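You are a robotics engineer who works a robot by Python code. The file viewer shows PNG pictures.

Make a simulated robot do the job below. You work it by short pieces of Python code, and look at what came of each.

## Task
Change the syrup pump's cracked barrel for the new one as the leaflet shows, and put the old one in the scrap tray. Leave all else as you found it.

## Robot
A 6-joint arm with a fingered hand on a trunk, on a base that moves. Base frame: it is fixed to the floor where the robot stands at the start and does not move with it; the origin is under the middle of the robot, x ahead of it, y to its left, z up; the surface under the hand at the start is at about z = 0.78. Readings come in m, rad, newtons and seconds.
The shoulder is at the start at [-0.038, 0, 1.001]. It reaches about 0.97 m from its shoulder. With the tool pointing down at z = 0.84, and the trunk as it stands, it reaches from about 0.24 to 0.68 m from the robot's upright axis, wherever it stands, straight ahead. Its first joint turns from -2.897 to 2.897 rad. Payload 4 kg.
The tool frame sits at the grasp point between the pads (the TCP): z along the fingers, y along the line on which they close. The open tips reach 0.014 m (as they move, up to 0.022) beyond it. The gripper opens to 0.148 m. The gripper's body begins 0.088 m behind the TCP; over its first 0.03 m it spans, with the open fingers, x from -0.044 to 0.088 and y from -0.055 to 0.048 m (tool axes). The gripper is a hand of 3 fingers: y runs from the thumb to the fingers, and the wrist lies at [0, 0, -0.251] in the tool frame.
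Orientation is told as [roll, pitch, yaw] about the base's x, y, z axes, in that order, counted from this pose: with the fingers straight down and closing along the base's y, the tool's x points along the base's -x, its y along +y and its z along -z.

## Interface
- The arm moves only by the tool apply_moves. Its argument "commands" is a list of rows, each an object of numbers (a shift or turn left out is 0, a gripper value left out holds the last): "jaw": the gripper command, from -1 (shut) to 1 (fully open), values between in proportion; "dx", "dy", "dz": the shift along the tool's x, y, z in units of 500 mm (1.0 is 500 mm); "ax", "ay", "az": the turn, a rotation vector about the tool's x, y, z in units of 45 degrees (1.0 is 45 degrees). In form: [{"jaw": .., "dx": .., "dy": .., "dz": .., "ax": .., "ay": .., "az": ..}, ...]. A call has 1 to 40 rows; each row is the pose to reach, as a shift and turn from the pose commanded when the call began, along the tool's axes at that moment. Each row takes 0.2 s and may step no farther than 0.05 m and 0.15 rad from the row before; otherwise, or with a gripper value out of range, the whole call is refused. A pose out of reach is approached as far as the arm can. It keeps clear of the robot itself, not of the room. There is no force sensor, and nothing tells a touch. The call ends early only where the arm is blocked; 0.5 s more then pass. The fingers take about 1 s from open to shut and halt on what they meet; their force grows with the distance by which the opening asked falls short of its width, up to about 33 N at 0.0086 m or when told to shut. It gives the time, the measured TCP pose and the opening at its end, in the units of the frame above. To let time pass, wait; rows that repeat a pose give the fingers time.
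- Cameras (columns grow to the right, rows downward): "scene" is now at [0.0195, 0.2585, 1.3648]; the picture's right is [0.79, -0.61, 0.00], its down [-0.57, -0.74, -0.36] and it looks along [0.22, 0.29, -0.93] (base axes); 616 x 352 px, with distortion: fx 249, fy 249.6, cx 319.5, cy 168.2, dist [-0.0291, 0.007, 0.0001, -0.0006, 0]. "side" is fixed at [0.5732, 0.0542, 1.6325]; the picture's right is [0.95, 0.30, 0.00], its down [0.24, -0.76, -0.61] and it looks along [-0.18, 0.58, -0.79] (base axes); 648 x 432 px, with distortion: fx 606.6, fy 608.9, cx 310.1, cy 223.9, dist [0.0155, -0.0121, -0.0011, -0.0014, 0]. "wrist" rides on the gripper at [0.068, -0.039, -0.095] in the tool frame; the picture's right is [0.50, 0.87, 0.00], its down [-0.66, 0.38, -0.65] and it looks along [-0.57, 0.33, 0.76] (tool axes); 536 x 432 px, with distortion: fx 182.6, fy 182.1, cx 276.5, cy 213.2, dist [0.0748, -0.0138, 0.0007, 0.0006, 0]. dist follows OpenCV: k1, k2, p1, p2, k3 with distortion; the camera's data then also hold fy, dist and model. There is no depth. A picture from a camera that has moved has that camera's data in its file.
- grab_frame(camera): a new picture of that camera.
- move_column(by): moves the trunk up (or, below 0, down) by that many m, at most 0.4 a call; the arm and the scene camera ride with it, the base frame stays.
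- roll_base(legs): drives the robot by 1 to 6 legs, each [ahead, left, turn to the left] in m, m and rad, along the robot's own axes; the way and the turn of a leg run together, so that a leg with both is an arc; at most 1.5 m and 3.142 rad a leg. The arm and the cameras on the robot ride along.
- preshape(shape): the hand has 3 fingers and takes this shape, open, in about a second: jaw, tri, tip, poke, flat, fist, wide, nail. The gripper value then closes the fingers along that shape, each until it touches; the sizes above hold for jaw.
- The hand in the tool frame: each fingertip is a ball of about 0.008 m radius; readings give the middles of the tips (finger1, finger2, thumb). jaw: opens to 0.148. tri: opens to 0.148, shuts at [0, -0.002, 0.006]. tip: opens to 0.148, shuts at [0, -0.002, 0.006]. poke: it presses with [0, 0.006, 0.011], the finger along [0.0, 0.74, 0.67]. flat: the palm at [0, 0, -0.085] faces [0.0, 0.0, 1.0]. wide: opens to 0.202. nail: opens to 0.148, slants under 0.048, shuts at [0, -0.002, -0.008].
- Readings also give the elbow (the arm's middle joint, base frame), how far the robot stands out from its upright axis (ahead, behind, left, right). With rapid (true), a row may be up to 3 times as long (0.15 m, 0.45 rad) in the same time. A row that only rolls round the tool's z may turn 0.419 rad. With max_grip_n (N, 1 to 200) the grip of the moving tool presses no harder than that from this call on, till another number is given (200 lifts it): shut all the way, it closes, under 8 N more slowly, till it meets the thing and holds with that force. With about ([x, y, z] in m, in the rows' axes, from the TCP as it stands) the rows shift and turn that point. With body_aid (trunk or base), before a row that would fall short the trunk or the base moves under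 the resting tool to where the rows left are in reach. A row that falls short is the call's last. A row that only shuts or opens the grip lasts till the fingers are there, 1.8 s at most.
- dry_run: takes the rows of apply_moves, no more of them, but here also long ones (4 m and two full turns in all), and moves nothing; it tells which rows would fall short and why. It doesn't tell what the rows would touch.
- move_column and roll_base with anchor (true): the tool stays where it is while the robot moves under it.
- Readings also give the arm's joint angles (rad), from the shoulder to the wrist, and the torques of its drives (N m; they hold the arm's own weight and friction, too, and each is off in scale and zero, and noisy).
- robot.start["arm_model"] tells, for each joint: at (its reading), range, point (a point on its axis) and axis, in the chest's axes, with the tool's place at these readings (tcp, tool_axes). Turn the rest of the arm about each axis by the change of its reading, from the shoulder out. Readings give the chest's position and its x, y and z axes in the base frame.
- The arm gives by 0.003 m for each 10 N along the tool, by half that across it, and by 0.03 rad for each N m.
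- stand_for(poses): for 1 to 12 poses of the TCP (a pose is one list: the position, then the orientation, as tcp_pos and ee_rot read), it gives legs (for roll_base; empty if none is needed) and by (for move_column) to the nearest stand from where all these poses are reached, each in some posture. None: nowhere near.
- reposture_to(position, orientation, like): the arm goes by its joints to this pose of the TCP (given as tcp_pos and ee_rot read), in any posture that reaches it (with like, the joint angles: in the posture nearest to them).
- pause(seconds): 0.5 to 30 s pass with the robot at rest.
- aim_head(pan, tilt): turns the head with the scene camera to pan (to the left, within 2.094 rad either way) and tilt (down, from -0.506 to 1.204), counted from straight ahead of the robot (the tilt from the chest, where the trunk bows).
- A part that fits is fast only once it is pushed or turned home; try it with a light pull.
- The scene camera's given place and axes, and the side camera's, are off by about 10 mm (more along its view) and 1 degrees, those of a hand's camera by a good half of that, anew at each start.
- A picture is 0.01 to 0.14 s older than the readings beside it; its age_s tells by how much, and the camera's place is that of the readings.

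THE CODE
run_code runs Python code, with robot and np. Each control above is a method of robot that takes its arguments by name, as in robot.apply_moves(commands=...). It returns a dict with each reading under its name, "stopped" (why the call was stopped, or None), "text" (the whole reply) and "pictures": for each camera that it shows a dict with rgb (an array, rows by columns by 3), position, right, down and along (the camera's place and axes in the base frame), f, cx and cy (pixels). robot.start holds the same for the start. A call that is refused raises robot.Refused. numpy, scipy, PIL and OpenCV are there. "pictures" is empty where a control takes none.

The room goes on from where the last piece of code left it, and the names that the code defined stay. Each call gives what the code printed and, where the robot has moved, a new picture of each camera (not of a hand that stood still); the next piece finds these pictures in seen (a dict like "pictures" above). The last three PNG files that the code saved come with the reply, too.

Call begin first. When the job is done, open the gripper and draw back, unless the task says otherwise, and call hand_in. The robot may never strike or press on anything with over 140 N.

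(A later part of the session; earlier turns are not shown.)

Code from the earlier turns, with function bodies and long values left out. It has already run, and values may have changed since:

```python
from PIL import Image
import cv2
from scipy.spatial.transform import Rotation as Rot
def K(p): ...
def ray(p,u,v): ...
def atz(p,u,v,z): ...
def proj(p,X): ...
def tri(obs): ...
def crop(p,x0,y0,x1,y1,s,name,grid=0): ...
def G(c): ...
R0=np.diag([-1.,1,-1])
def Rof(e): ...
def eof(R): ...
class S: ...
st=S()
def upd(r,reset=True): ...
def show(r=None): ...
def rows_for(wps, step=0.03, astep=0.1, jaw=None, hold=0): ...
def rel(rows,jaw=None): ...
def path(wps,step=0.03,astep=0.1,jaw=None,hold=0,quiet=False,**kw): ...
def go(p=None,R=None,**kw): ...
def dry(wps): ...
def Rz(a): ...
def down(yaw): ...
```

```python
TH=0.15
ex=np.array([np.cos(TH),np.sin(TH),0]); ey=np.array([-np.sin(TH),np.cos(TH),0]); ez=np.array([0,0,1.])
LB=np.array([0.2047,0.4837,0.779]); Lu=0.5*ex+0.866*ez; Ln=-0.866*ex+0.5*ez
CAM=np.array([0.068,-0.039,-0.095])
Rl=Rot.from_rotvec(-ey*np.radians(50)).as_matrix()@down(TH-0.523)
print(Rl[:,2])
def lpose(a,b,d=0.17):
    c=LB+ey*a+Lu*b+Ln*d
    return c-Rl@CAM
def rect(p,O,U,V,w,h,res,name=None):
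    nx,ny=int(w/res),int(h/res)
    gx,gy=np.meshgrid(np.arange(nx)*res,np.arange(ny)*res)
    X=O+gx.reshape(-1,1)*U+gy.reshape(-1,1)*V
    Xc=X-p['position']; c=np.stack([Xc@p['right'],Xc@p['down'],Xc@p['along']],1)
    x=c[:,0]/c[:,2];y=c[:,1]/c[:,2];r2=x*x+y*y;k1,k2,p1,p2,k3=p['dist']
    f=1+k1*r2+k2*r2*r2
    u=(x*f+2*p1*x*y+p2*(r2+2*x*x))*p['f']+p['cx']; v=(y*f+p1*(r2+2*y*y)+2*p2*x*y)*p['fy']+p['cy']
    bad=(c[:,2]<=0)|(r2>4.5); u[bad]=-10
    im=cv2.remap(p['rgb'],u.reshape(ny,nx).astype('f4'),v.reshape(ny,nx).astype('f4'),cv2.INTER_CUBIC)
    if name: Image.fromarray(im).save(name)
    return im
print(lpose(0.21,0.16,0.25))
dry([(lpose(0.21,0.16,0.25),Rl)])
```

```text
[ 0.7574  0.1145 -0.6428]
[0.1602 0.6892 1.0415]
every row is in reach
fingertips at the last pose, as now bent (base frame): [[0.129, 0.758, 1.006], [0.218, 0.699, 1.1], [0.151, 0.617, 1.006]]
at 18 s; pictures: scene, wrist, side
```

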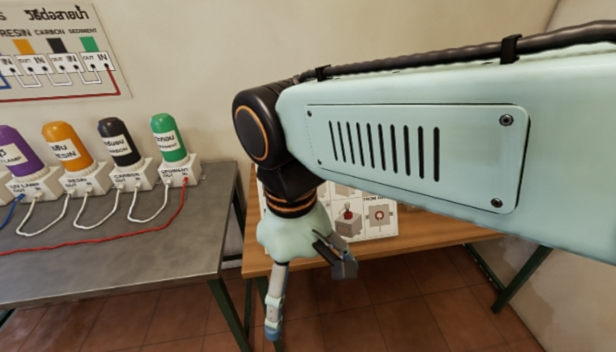

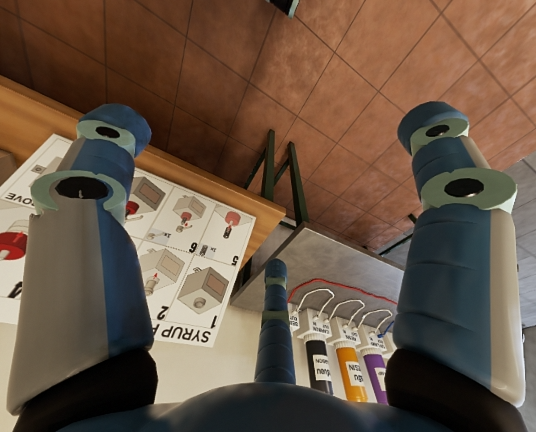

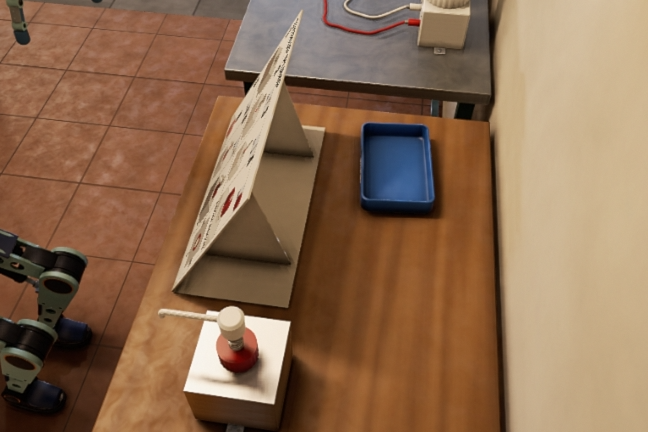

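```python
go(lpose(0.21,0.12,0.24),Rl)
p=G('wrist'); W1=p
rect(p,LB+ey*0.46+Lu*0.33,-ey,-Lu,0.5,0.36,0.0004,'a.png');
```

```text
t 20.9 tcp [0.1499, 0.6891, 1.0012] rot [0.533, -0.724, -0.579] gap 0.1478 stopped None
  q [-0.161, -0.016, 0.0, 2.115, -1.689, 0.152, 0.728] tau [-0.72, -18.53, 0.01, -5.4, -0.11, 0.17, -0.06] base [-0.3722, 0.5537, 0.16]
  err mm [ 0.956   1.6219 -0.7053] rot err [-0.0015  0.003  -0.0005]
at 21 s; pictures: scene, wrist, side, a.png
```

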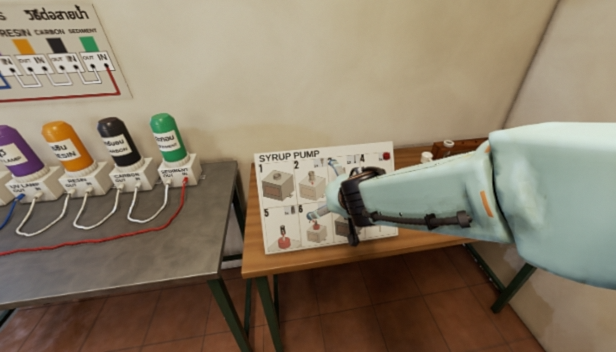

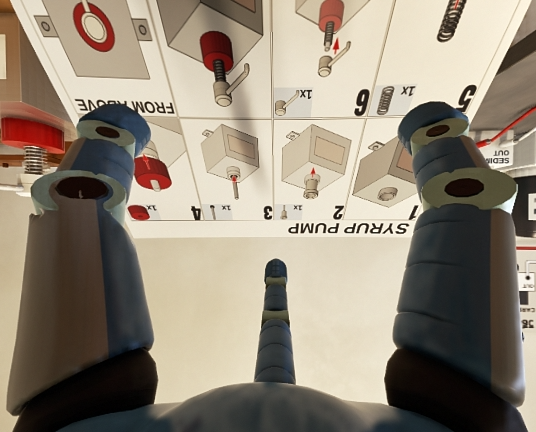

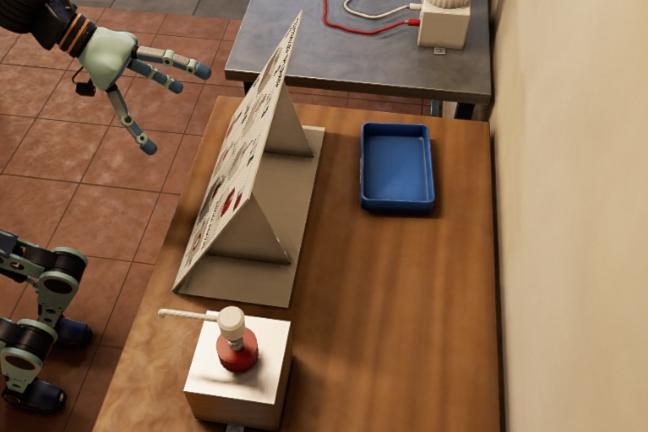

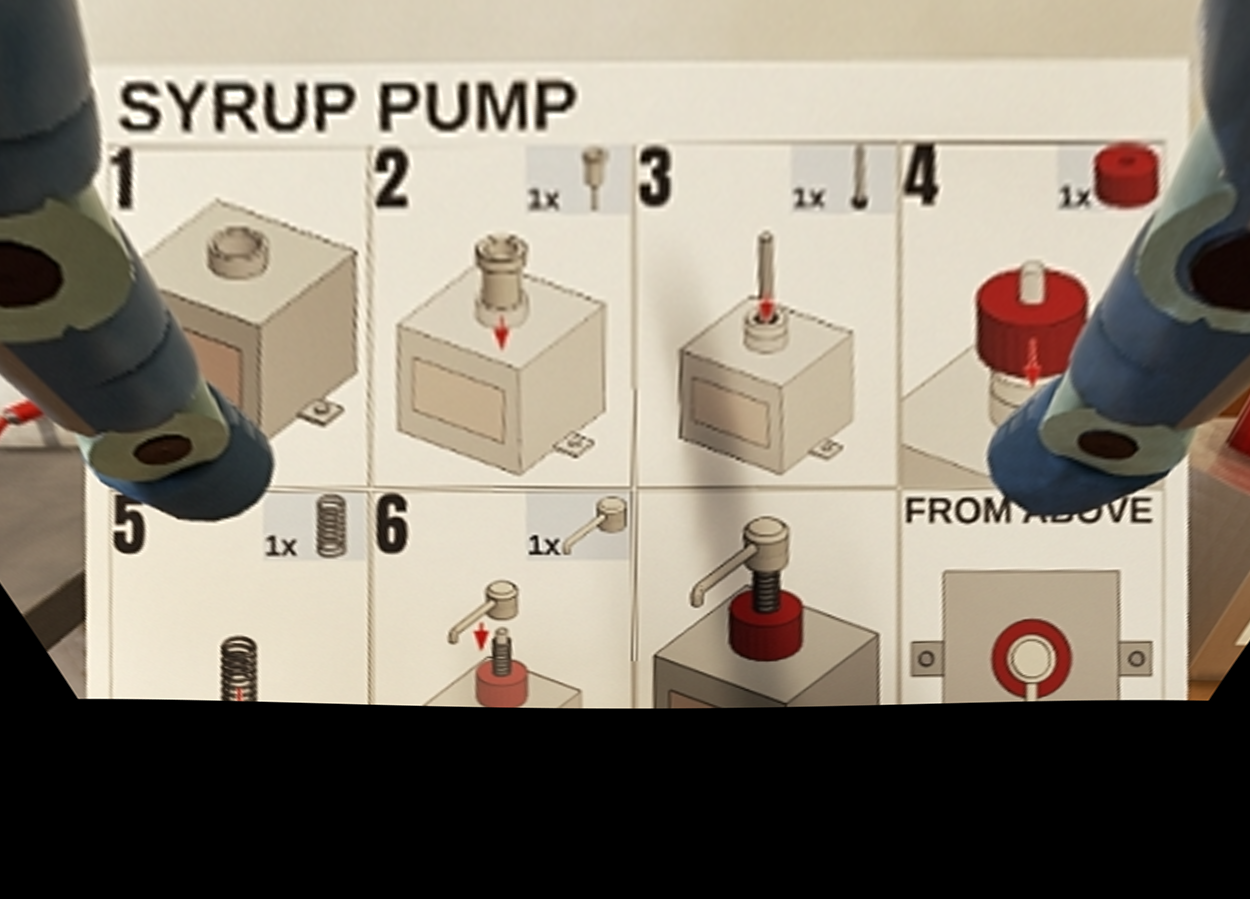

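```python
Rl=Rot.from_rotvec(-ey*np.radians(38)).as_matrix()@down(TH-0.523)
tips=np.array(st.r['fingertips'])
LP={}
for nm,(a,b) in dict(a=(0.12,0.17),b=(0.27,0.17),c=(0.32,0.05),d=(0.12,0.05)).items():
    P=lpose(a,b,0.175)
    T=P+tips@Rl.T
    print(nm,P,(T-LB)@Ln,T[:,2])
    assert ((T-LB)@Ln).min()>0.03 and T[:,2].min()>0.82
    go(P,Rl,quiet=True); LP[nm]=G('wrist')
show()
i1=rect(LP['b'],LB+ey*0.42+Lu*0.29,-ey,-Lu,0.21,0.155,0.00022)
i2=rect(LP['a'],LB+ey*0.21+Lu*0.29,-ey,-Lu,0.21,0.155,0.00022)
i3=rect(LP['c'],LB+ey*0.42+Lu*0.145,-ey,-Lu,0.21,0.155,0.00022)
i4=rect(LP['d'],LB+ey*0.21+Lu*0.145,-ey,-Lu,0.21,0.155,0.00022)
Image.fromarray(np.hstack([i1,i2])).save('a.png');Image.fromarray(np.hstack([i3,i4])).save('b.png')
```

```text
a [0.2399 0.6102 0.9871] [0.0673 0.0208 0.0671] [0.9573 1.0323 0.9571]
Traceback (most recent call last):
  File "code9", line 9, in <module>
    assert ((T-LB)@Ln).min()>0.03 and T[:,2].min()>0.82
           ^^^^^^^^^^^^^^^^^^^^^^^^^^^^^^^^^^^^^^^^^^^^
AssertionError
at 21 s; pictures: none, as the robot has not moved
```

```python
for nm,(a,b) in dict(a=(0.12,0.17),b=(0.27,0.17),c=(0.32,0.04),d=(0.12,0.04)).items():
    P=lpose(a,b,0.195)
    T=P+tips@Rl.T
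    print(nm,P,(T-LB)@Ln,T[:,2])
    assert ((T-LB)@Ln).min()>0.03 and T[:,2].min()>0.82
    go(P,Rl,quiet=True); LP[nm]=G('wrist')
show()
i1=rect(LP['b'],LB+ey*0.42+Lu*0.29,-ey,-Lu,0.21,0.155,0.00022)
i2=rect(LP['a'],LB+ey*0.21+Lu*0.29,-ey,-Lu,0.21,0.155,0.00022)
i3=rect(LP['c'],LB+ey*0.42+Lu*0.145,-ey,-Lu,0.21,0.155,0.00022)
i4=rect(LP['d'],LB+ey*0.21+Lu*0.145,-ey,-Lu,0.21,0.155,0.00022)
Image.fromarray(np.hstack([i1,i2])).save('a.png');Image.fromarray(np.hstack([i3,i4])).save('b.png')
```

```text
a [0.2228 0.6076 0.9971] [0.0873 0.0408 0.0871] [0.9673 1.0423 0.9671]
b [0.2004 0.7559 0.9971] [0.0873 0.0408 0.0871] [0.9673 1.0423 0.9671]
c [0.1286 0.7957 0.8845] [0.0873 0.0408 0.0871] [0.8547 0.9297 0.8545]
d [0.1585 0.5979 0.8845] [0.0873 0.0408 0.0871] [0.8547 0.9297 0.8545]
t 27.3 tcp [0.1586, 0.599, 0.8858] rot [0.37, -0.558, -0.476] gap 0.1478 stopped None
  q [0.093, 0.19, 0.0, 2.096, -1.543, -0.065, 0.44] tau [-0.38, -22.55, 0.07, -4.7, -0.02, -0.01, 0.01] base [-0.3723, 0.5537, 0.16]
at 27 s; pictures: scene, wrist, side, a.png, b.png
```

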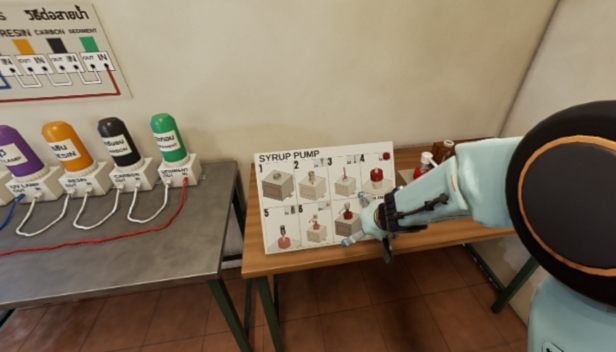

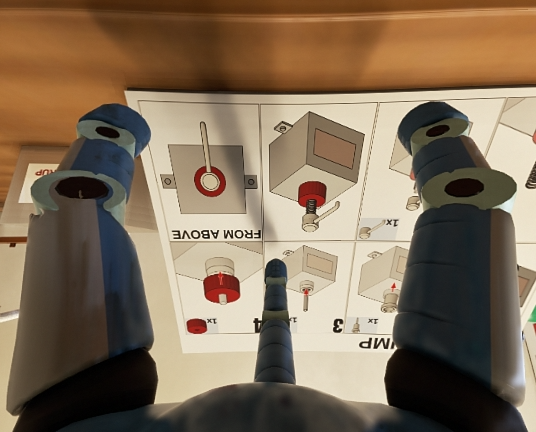

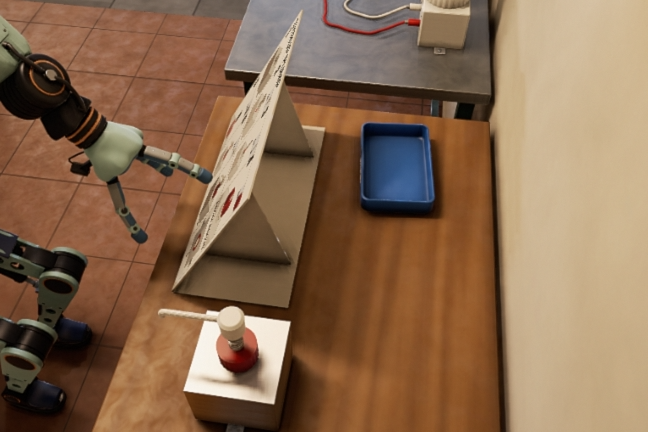

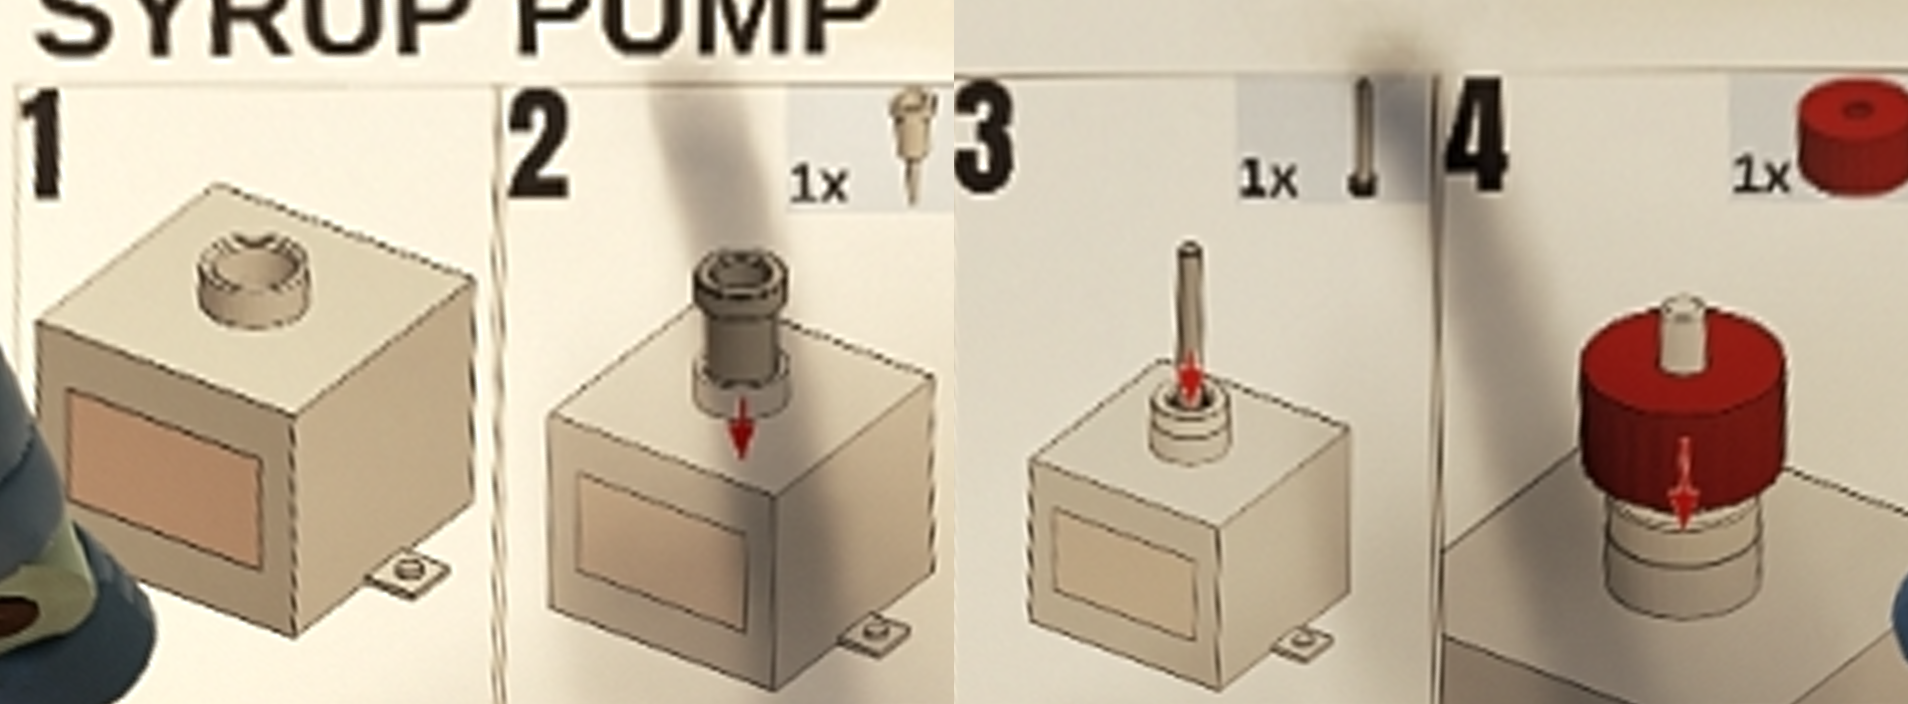

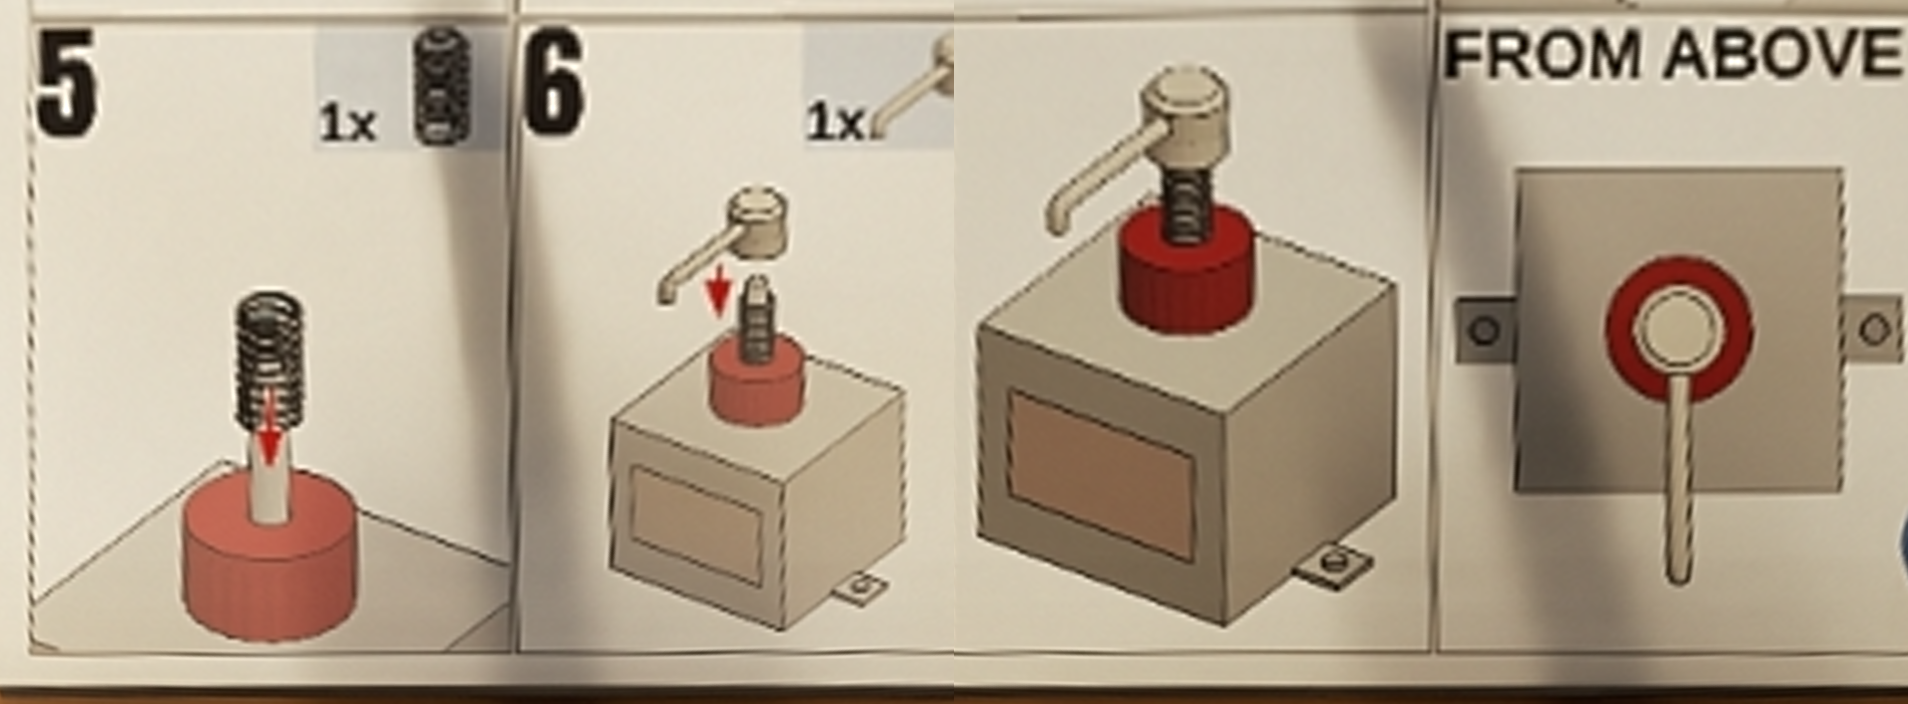

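```python
go([0.02,0.56,1.0],quiet=True)
go([0.0,0.55,1.15],down(TH-0.523))
def base_to(x,y,h):
    bx,by,bh=st.r['robot x, y, heading']
    d=Rz(-bh)@np.array([x-bx,y-by,0])
    r=robot.roll_base(legs=[[float(d[0]),float(d[1]),float(h-bh)]]); upd(r); show(); return r
base_to(-0.25,0.08,0.16)
base_to(-0.02,0.10,0.15)
robot.aim_head(pan=-0.25,tilt=0.75)
print(st.r['text'])
```

```text
t 29.9 tcp [0.0186, 0.5587, 1.0323] rot [0.293, -0.448, -0.441] gap 0.1478 stopped None
  q [0.227, -0.347, 0.0, 2.213, -2.861, -0.581, 1.698] tau [0.22, -9.72, -0.06, -6.1, 0.14, 0.47, -0.05] base [-0.3723, 0.5537, 0.16]
  err mm [  18.6    8.7 -117.7] rot err [ 0.0885 -0.5224 -0.0008]
t 34.7 tcp [0.142, 0.0872, 1.0324] rot [0.294, -0.447, -0.437] gap 0.1478 stopped None
  q [0.227, -0.347, 0.0, 2.213, -2.859, -0.581, 1.698] tau [-0.25, -9.09, -0.04, -6.07, -0.02, 0.43, 0.0] base [-0.246, 0.0765, 0.165]
t 36.7 tcp [0.3693, 0.1052, 1.0319] rot [0.294, -0.446, -0.451] gap 0.1478 stopped None
  q [0.227, -0.347, 0.0, 2.213, -2.859, -0.581, 1.698] tau [-0.06, -8.83, 0.04, -6.34, 0.04, 0.4, 0.0] base [-0.0186, 0.1003, 0.151]
time: 36.7
tcp_pos: [0.3693, 0.1052, 1.0319]
ee_rot: [0.294, -0.446, -0.451]
finger_gap: 0.1478
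shape: jaw
fingertips: [[0.0712, 0.0418, 0.006], [-0.0705, 0.0414, 0.0066], [0.0001, -0.0816, 0.0062]]
joint angles: [0.227, -0.347, 0.0, 2.213, -2.859, -0.581, 1.698]
joint torques: [-0.06, -8.83, 0.04, -6.34, 0.04, 0.4, 0.0]
elbow: [-0.0796, 0.1141, 1.3731]
trunk travel left (down, up): [-0.15, 0.167]
robot x, y, heading: [-0.0186, 0.1003, 0.151]
stands out: [0.472, 0.315, 0.351, 0.26]
chest position: [-0.086, 0.0909, 1.0071]
chest axes: [[0.9695, 0.1469, -0.1964], [-0.1498, 0.9887, 0.0], [0.1942, 0.0295, 0.9805]]
head pan, tilt: [-0.201, 0.602]
at 38 s; pictures: scene, wrist, side
```

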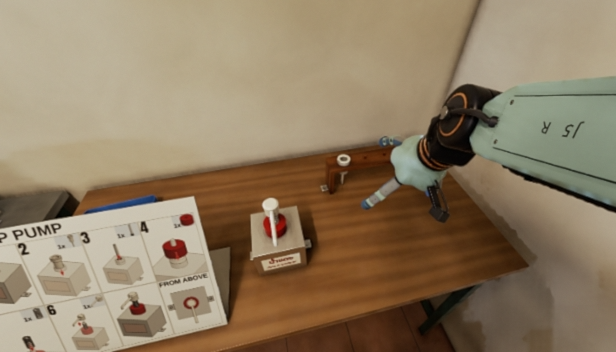

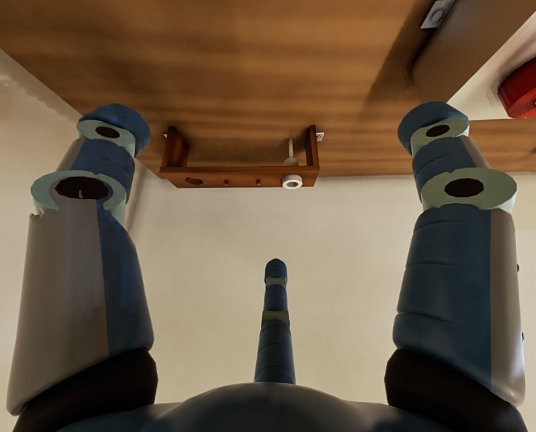

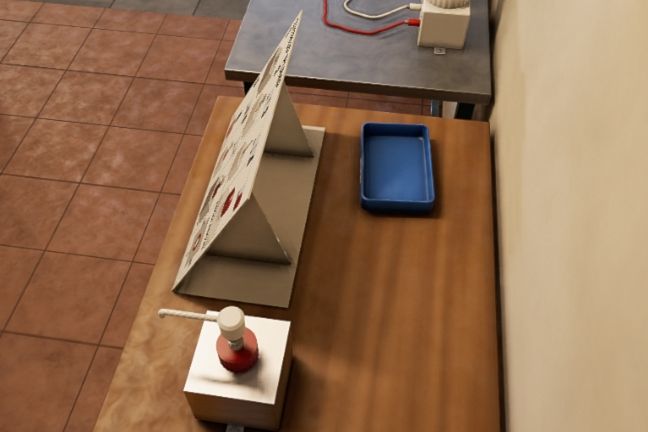

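```python
class Short(Exception): pass
def path(wps,step=0.03,astep=0.1,jaw=None,hold=0,quiet=False,tol=0.006,**kw):
    rows=rows_for(wps,step,astep,hold=hold)
    while rows:
        n=min(40,len(rows))
        while any(Rot.from_matrix(st.cR.T@x[1]).magnitude()>2.8 for x in rows[:n]): n-=1
        ch,rows=rows[:n],rows[n:]
        r=robot.apply_moves(commands=rel(ch,jaw),**kw)
        upd(r,False); st.cp,st.cR=ch[-1][0].copy(),ch[-1][1].copy()
        e=np.linalg.norm(st.p-st.cp); ea=Rot.from_matrix(st.R@st.cR.T).magnitude()
        if r['stopped'] or e>tol or ea>0.08:
            print('target',st.cp); print(r['text'])
            if r['stopped'] or e>0.02 or ea>0.08: upd(r,True)
            raise Short(f"{r['stopped']} {e:.4f} {ea:.3f}")
    if not quiet: show(); print('  err mm',(st.p-st.cp)*1000,'rot err',Rot.from_matrix(st.R@st.cR.T).as_rotvec())
    return r
upd(robot.move_column(by=0.10)); print(st.r['text'])
r=robot.reposture_to(position=[0.40,0.10,1.15],orientation=[0,0,TH-0.523],like=[0.1,0,0,1.6,0,1.4,0.3]); upd(r); print(r['text'])
```

```text
time: 39.6
tcp_pos: [0.3699, 0.1027, 1.1309]
ee_rot: [0.295, -0.448, -0.451]
finger_gap: 0.1478
shape: jaw
fingertips: [[0.0712, 0.0418, 0.006], [-0.0705, 0.0414, 0.0066], [0.0001, -0.0816, 0.0062]]
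joint angles: [0.227, -0.326, 0.0, 2.229, -2.869, -0.583, 1.702]
joint torques: [0.1, -8.37, -0.02, -6.47, -0.02, 0.34, 0.0]
elbow: [-0.0767, 0.1111, 1.4748]
trunk travel left (down, up): [-0.25, 0.067]
robot x, y, heading: [-0.0181, 0.1004, 0.151]
stands out: [0.471, 0.293, 0.352, 0.26]
chest position: [-0.0804, 0.0909, 1.1026]
chest axes: [[0.977, 0.148, -0.1536], [-0.1498, 0.9887, 0.0], [0.1518, 0.0231, 0.9881]]
head pan, tilt: [-0.25, 0.749]
time: 44.2
tcp_pos: [0.4005, 0.0988, 1.1504]
ee_rot: [-0.002, 0.002, -0.371]
finger_gap: 0.1478
shape: jaw
fingertips: [[0.0712, 0.0418, 0.006], [-0.0705, 0.0414, 0.0066], [0.0001, -0.0816, 0.0062]]
joint angles: [0.161, 0.038, 0.0, 1.658, 0.026, 1.295, -1.216]
joint torques: [0.51, -18.47, 0.01, -6.23, -0.01, 0.06, -0.05]
elbow: [0.0575, 0.1043, 1.4606]
trunk travel left (down, up): [-0.25, 0.067]
robot x, y, heading: [-0.0181, 0.1004, 0.151]
stands out: [0.507, 0.293, 0.352, 0.26]
chest position: [-0.0805, 0.0915, 1.1031]
chest axes: [[0.9769, 0.148, -0.1542], [-0.1498, 0.9887, 0.0], [0.1525, 0.0231, 0.988]]
head pan, tilt: [-0.25, 0.749]
at 44 s; pictures: scene, wrist, side
```

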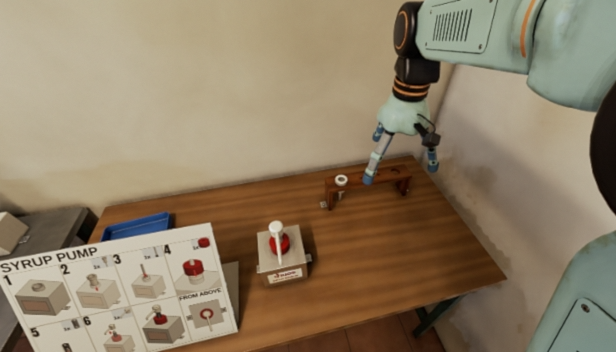

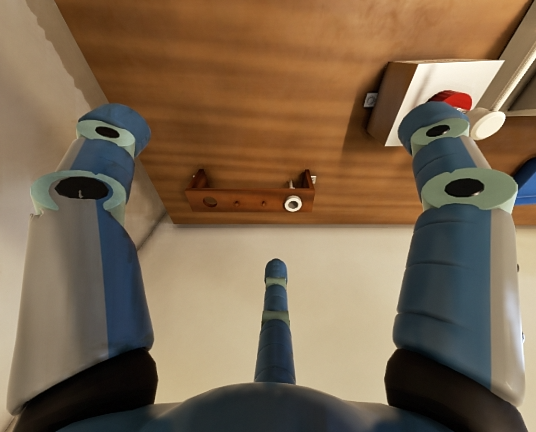

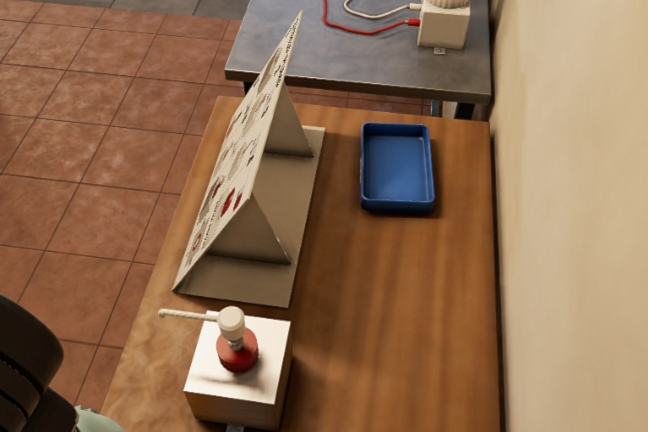

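```python
YC=TH-0.523
V={}
go([0.57,0.05,0.97],down(YC)); V['r1']=G('wrist')
crop(V['r1'],130,60,420,260,6,'a.png',20)
p=G('scene'); V['s1']=p; crop(p,300,130,440,230,8,'b.png',20)
```

```text
t 46.5 tcp [0.5728, 0.0512, 0.9691] rot [0.002, 0.004, -0.372] gap 0.1478 stopped None
  q [0.232, 0.649, 0.0, 1.208, 0.042, 1.136, -1.295] tau [0.47, -32.77, 0.01, -5.58, -0.08, -0.03, 0.04] base [-0.0181, 0.1004, 0.151]
  err mm [ 2.8  1.2 -0.9] rot err [0.0033 0.003  0.001 ]
at 46 s; pictures: scene, wrist, side, a.png, b.png
```

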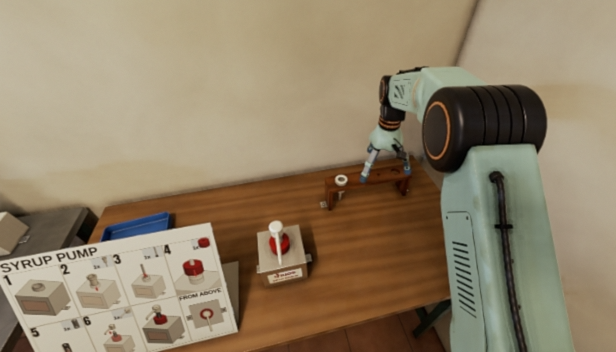

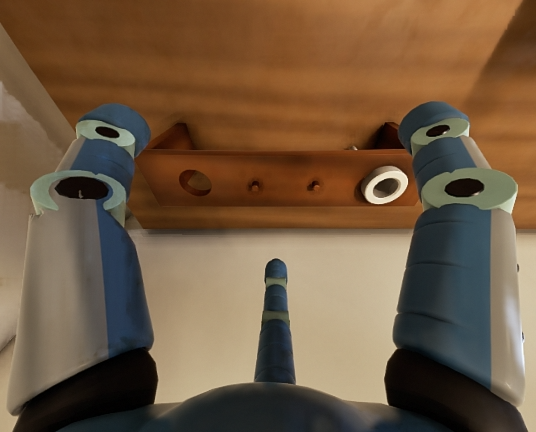

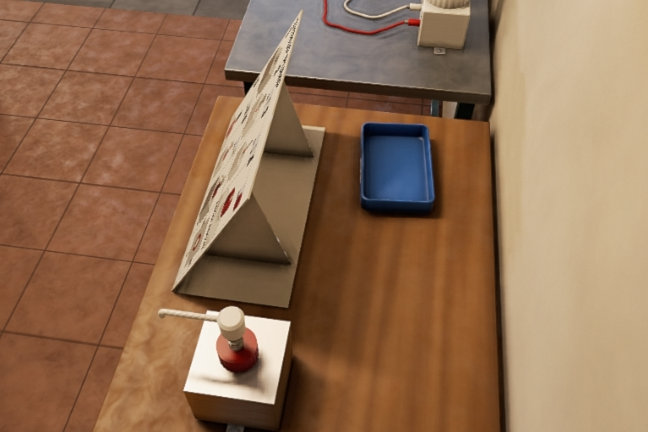

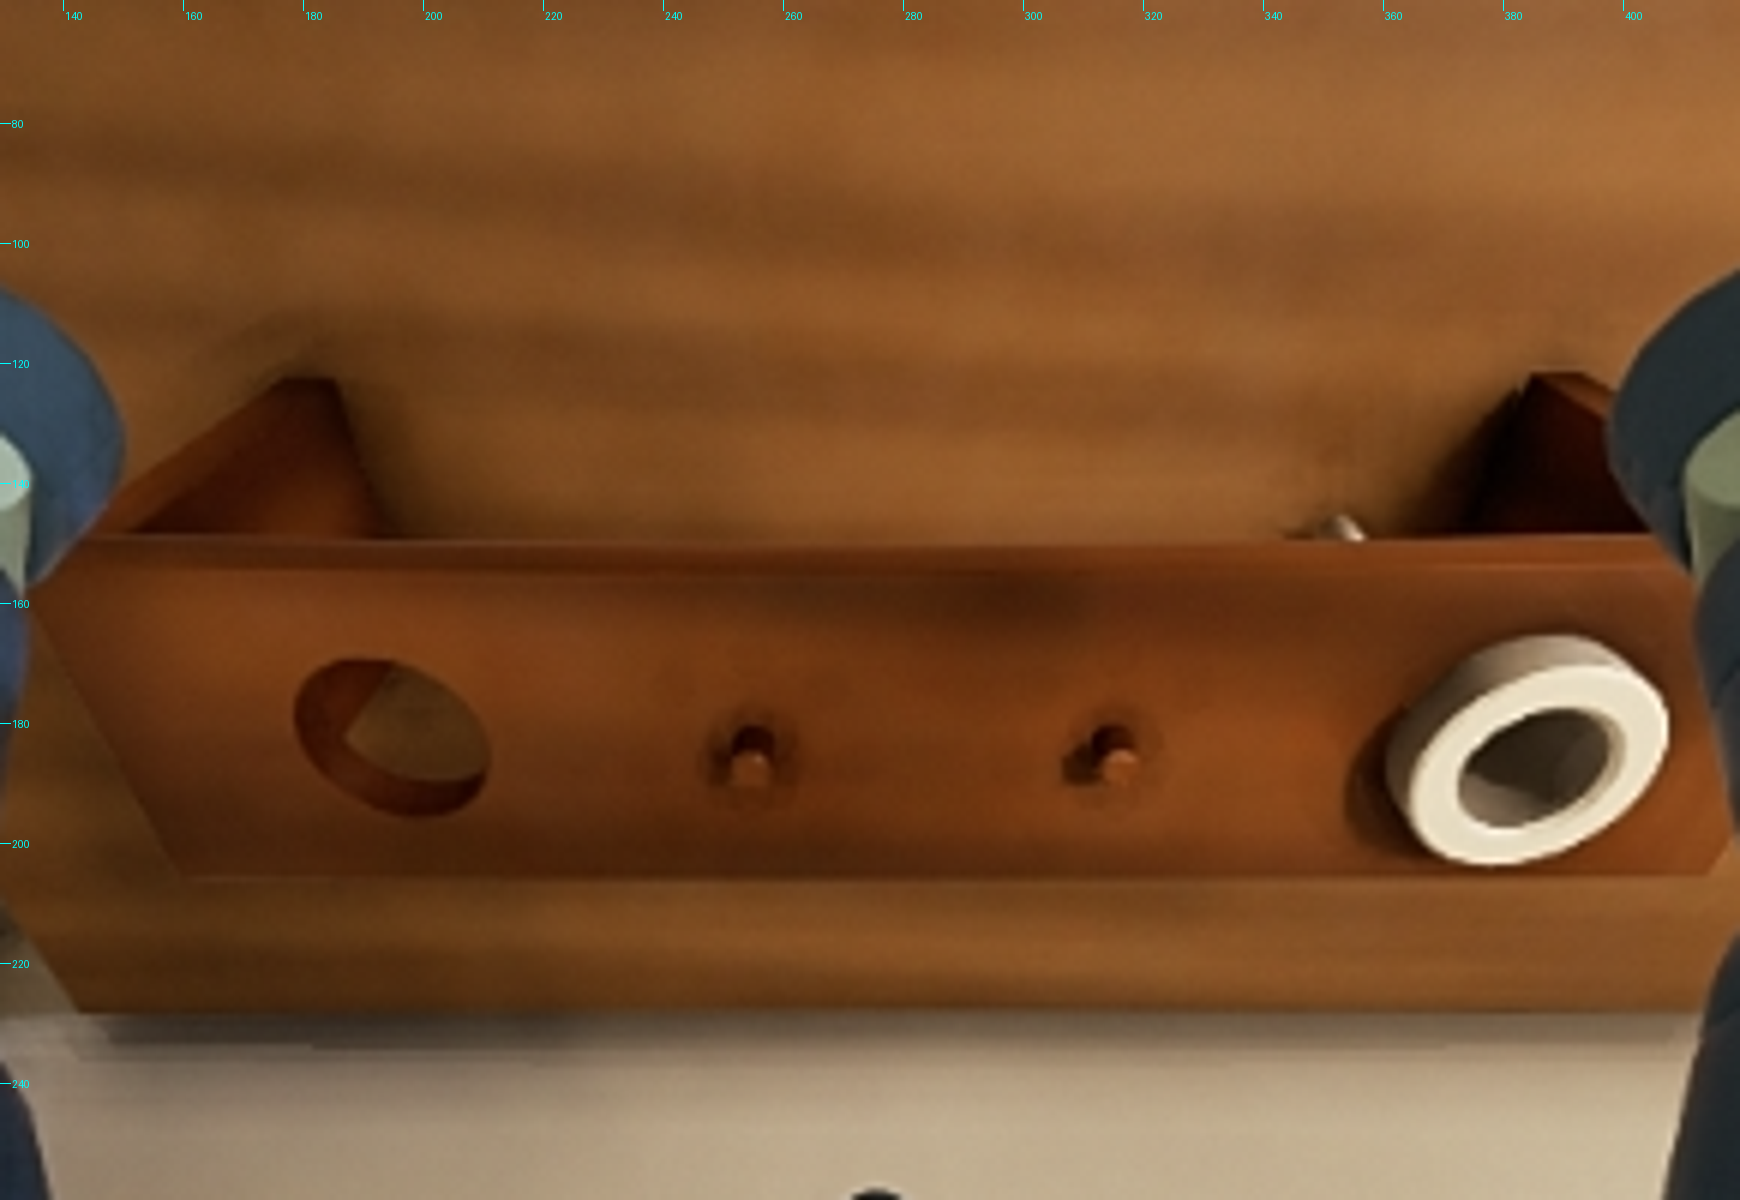

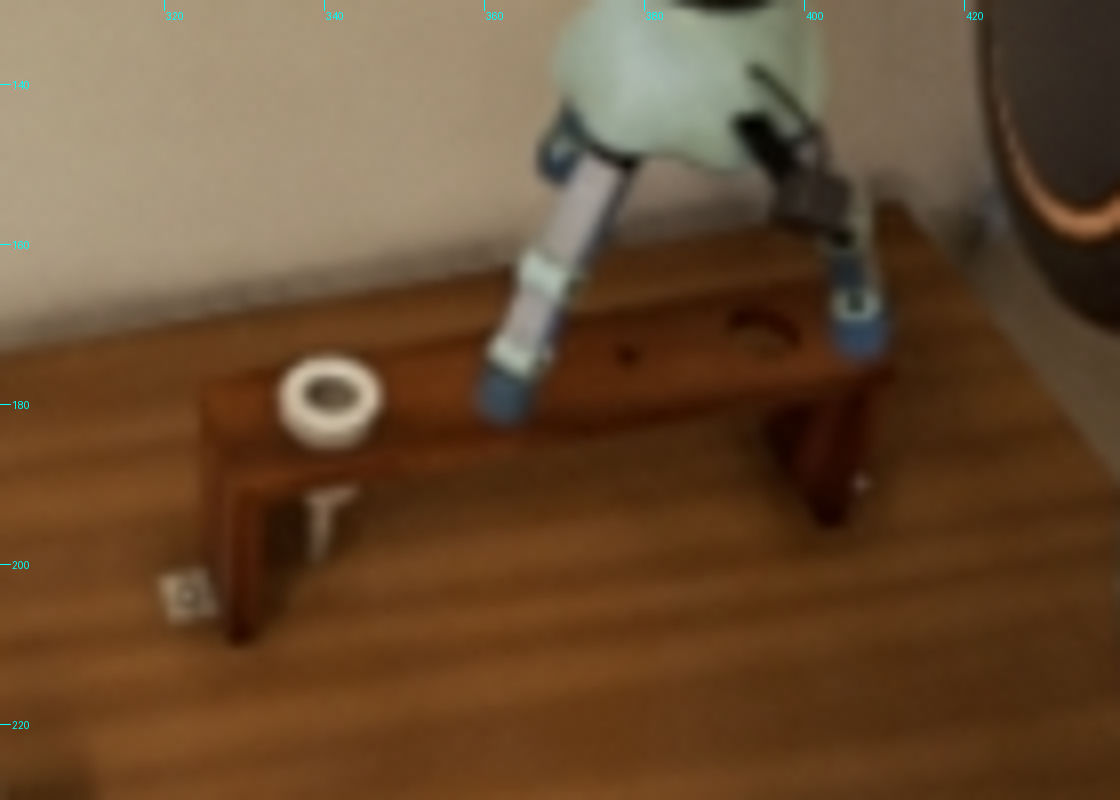

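```python
def snap(nm,cam='wrist'):
    r=robot.grab_frame(camera=cam); p=dict(r['pictures'][cam])
    rr=r if 'tcp_pos' in r else st.r
    p['tp']=np.array(rr['tcp_pos'],float); p['tR']=Rof(rr['ee_rot']); V[nm]=p; return p
r=robot.grab_frame(camera='wrist'); print([k for k in r])
snap('r1')
go([0.50,0.16,0.95],down(YC),hold=2); snap('r2')
p1,p2=V['r1'],V['r2']
crop(p2,100,100,400,300,5,'a.png',20)
print(atz(p1,386,187,0.885),atz(p1,195,182,0.875),atz(p1,254.5,187,0.885),atz(p1,316,186,0.885))
robot.aim_head(pan=-0.9,tilt=1.2); snap('s2','scene'); crop(V['s2'],0,0,616,352,2,'b.png')
```

```text
['stopped', 'text', 'taken', 'pictures']
t 48.0 tcp [0.4997, 0.16, 0.9517] rot [0.002, 0.0, -0.372] gap 0.1478 stopped None
  q [0.033, 0.483, 0.0, 1.567, 0.007, 0.935, -1.086] tau [0.26, -28.25, -0.02, -5.46, 0.02, 0.07, -0.05] base [-0.0181, 0.1004, 0.151]
  err mm [-0.3 -0.   1.7] rot err [ 0.0019 -0.0007  0.001 ]
[0.5907 0.1782 0.885 ] [ 0.6225 -0.0378  0.875 ] [0.6121 0.0316 0.885 ] [0.6004 0.1007 0.885 ]
at 49 s; pictures: scene, wrist, side, a.png, b.png
```

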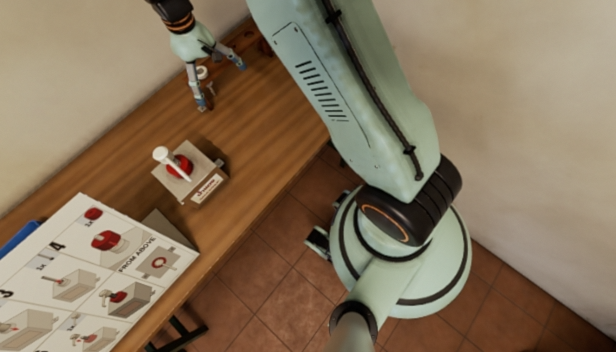

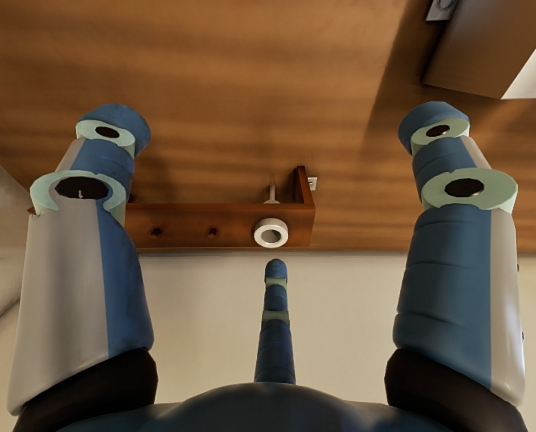

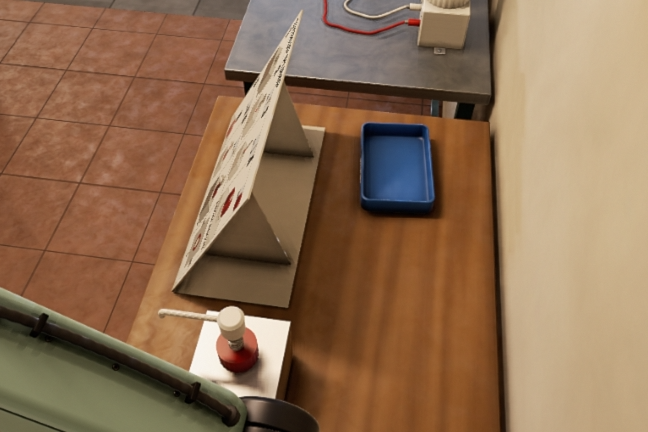

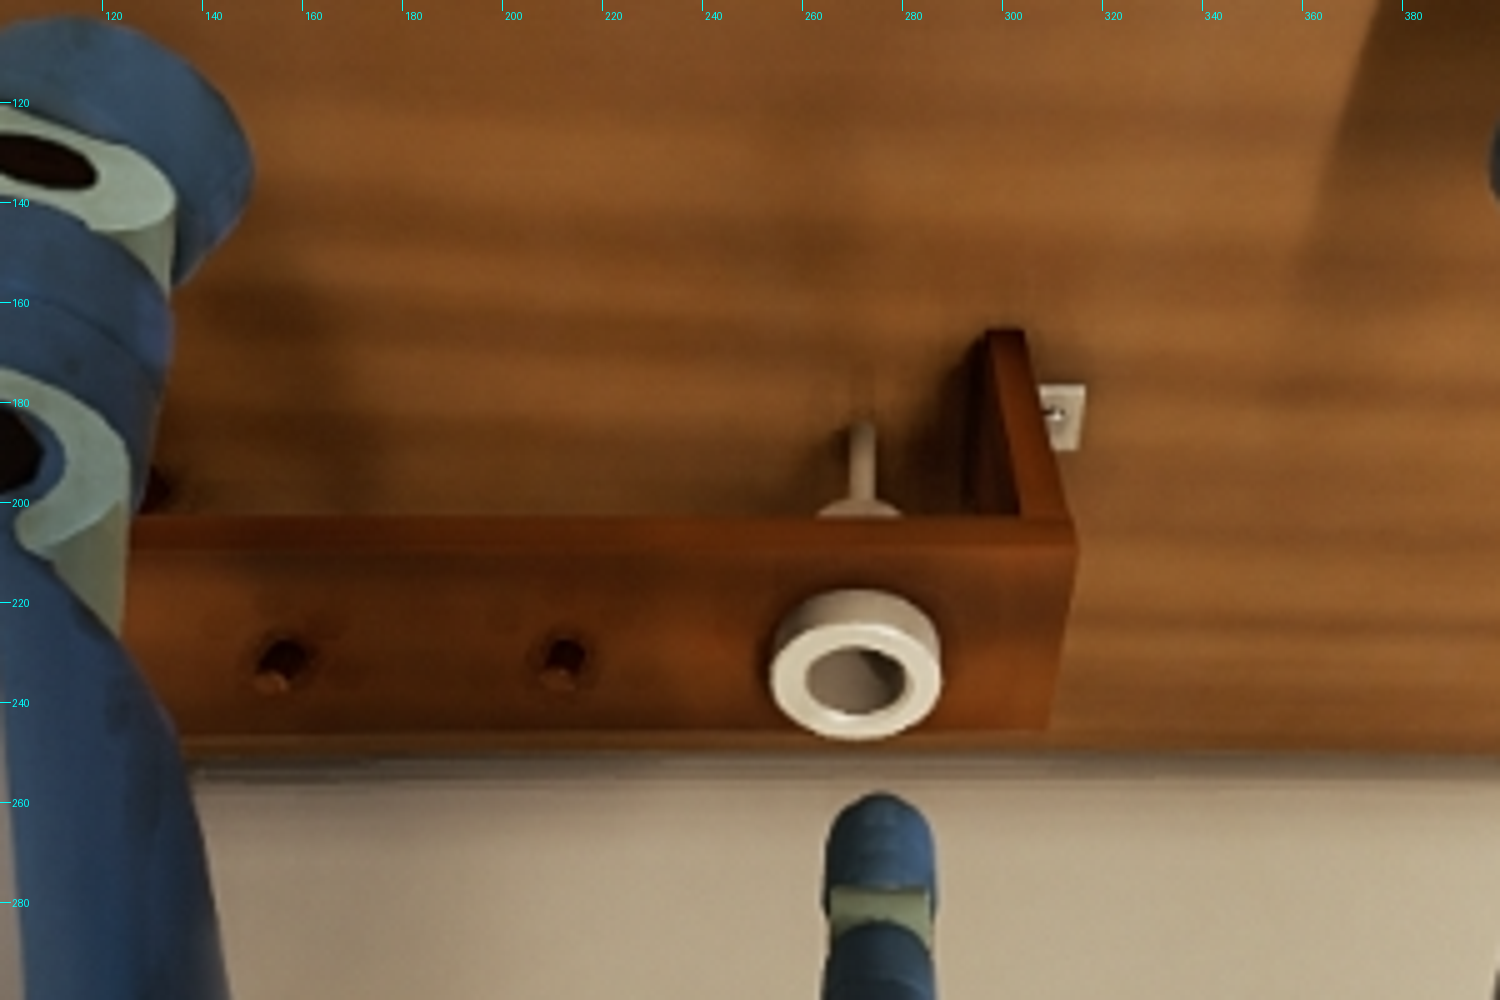

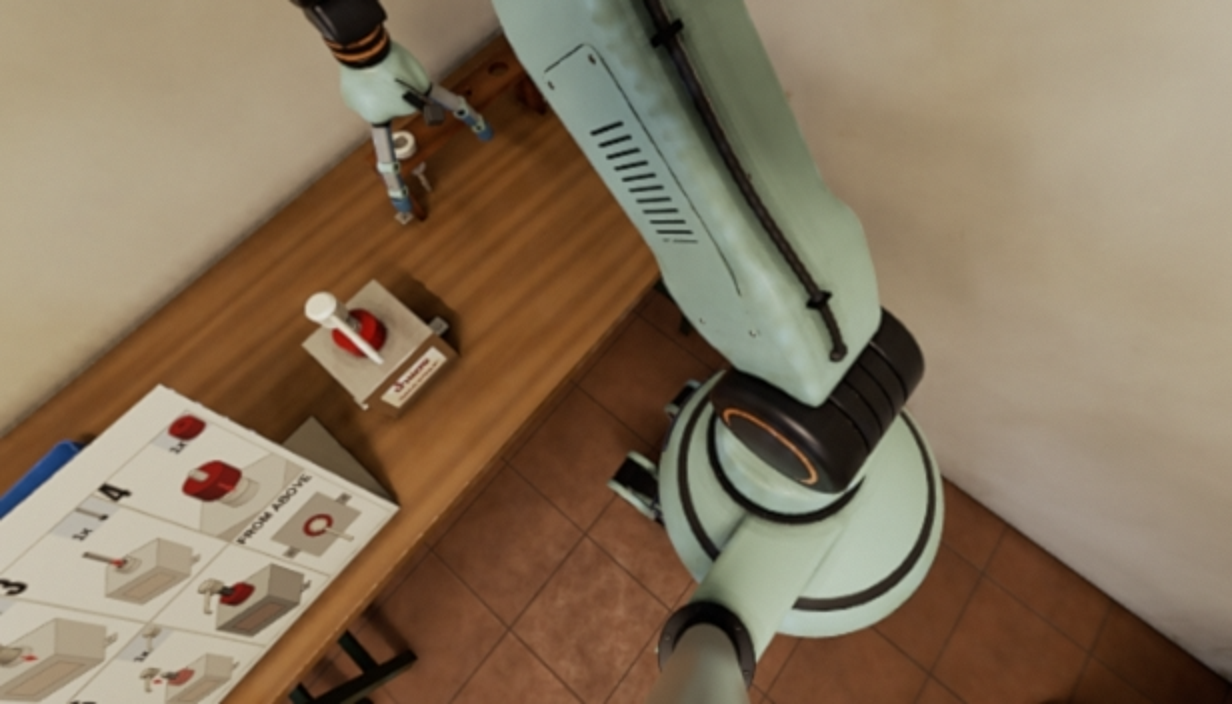

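```python
B0=np.array([0.60,0.178,0.875])
i=0
for yaw,off,z in [(YC,(0,0),0.925),(YC+1.3,(0,0),0.925),(YC+1.3,(-0.04,-0.05),0.96),(YC-1.3,(-0.02,0.04),0.96),(YC-1.3,(0,0),0.925),(YC-2.8,(0,0),0.925),(YC-2.8,(0.01,-0.05),0.98),(YC,(-0.02,-0.07),0.925)]:
    go([B0[0]+off[0],B0[1]+off[1],z],down(yaw),hold=3,astep=0.14,quiet=True)
    upd(robot.pause(seconds=0.5),False)
    print(i,st.p,st.r['ee_rot'],(st.p-st.cp)*1000)
    snap(f'c{i}'); i+=1
def sheet(names,name,box=(120,20,430,300),s=2,cols=3):
    ims=[np.array(Image.fromarray(V[n]['rgb']).crop(box).resize(((box[2]-box[0])*s,(box[3]-box[1])*s),Image.BICUBIC)) for n in names]
    while len(ims)%cols: ims.append(ims[0]*0)
    Image.fromarray(np.vstack([np.hstack(ims[i:i+cols]) for i in range(0,len(ims),cols)])).save(name)
sheet([f'c{i}' for i in range(8)],'a.png')
```

```text
0 [0.6003 0.1785 0.9255] [0.002, 0.001, -0.372] [0.3 0.5 0.5]
1 [0.6017 0.179  0.9236] [-0.004, 0.0, 0.927] [ 1.7  1.  -1.4]
2 [0.5603 0.1296 0.9589] [-0.004, 0.0, 0.927] [ 0.3  1.6 -1.1]
3 [0.5816 0.2196 0.9607] [0.004, 0.001, -1.673] [1.6 1.6 0.7]
4 [0.6024 0.1808 0.9249] [0.004, 0.001, -1.673] [ 2.4  2.8 -0.1]
5 [0.6013 0.1795 0.9248] [-0.003, 0.004, 3.105] [ 1.3  1.5 -0.2]
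6 [0.6092 0.1302 0.9807] [-0.003, 0.004, 3.105] [-0.8  2.2  0.7]
7 [0.5801 0.1098 0.9256] [-0.001, 0.001, -0.377] [0.1 1.8 0.6]
at 73 s; pictures: scene, wrist, side, a.png
```

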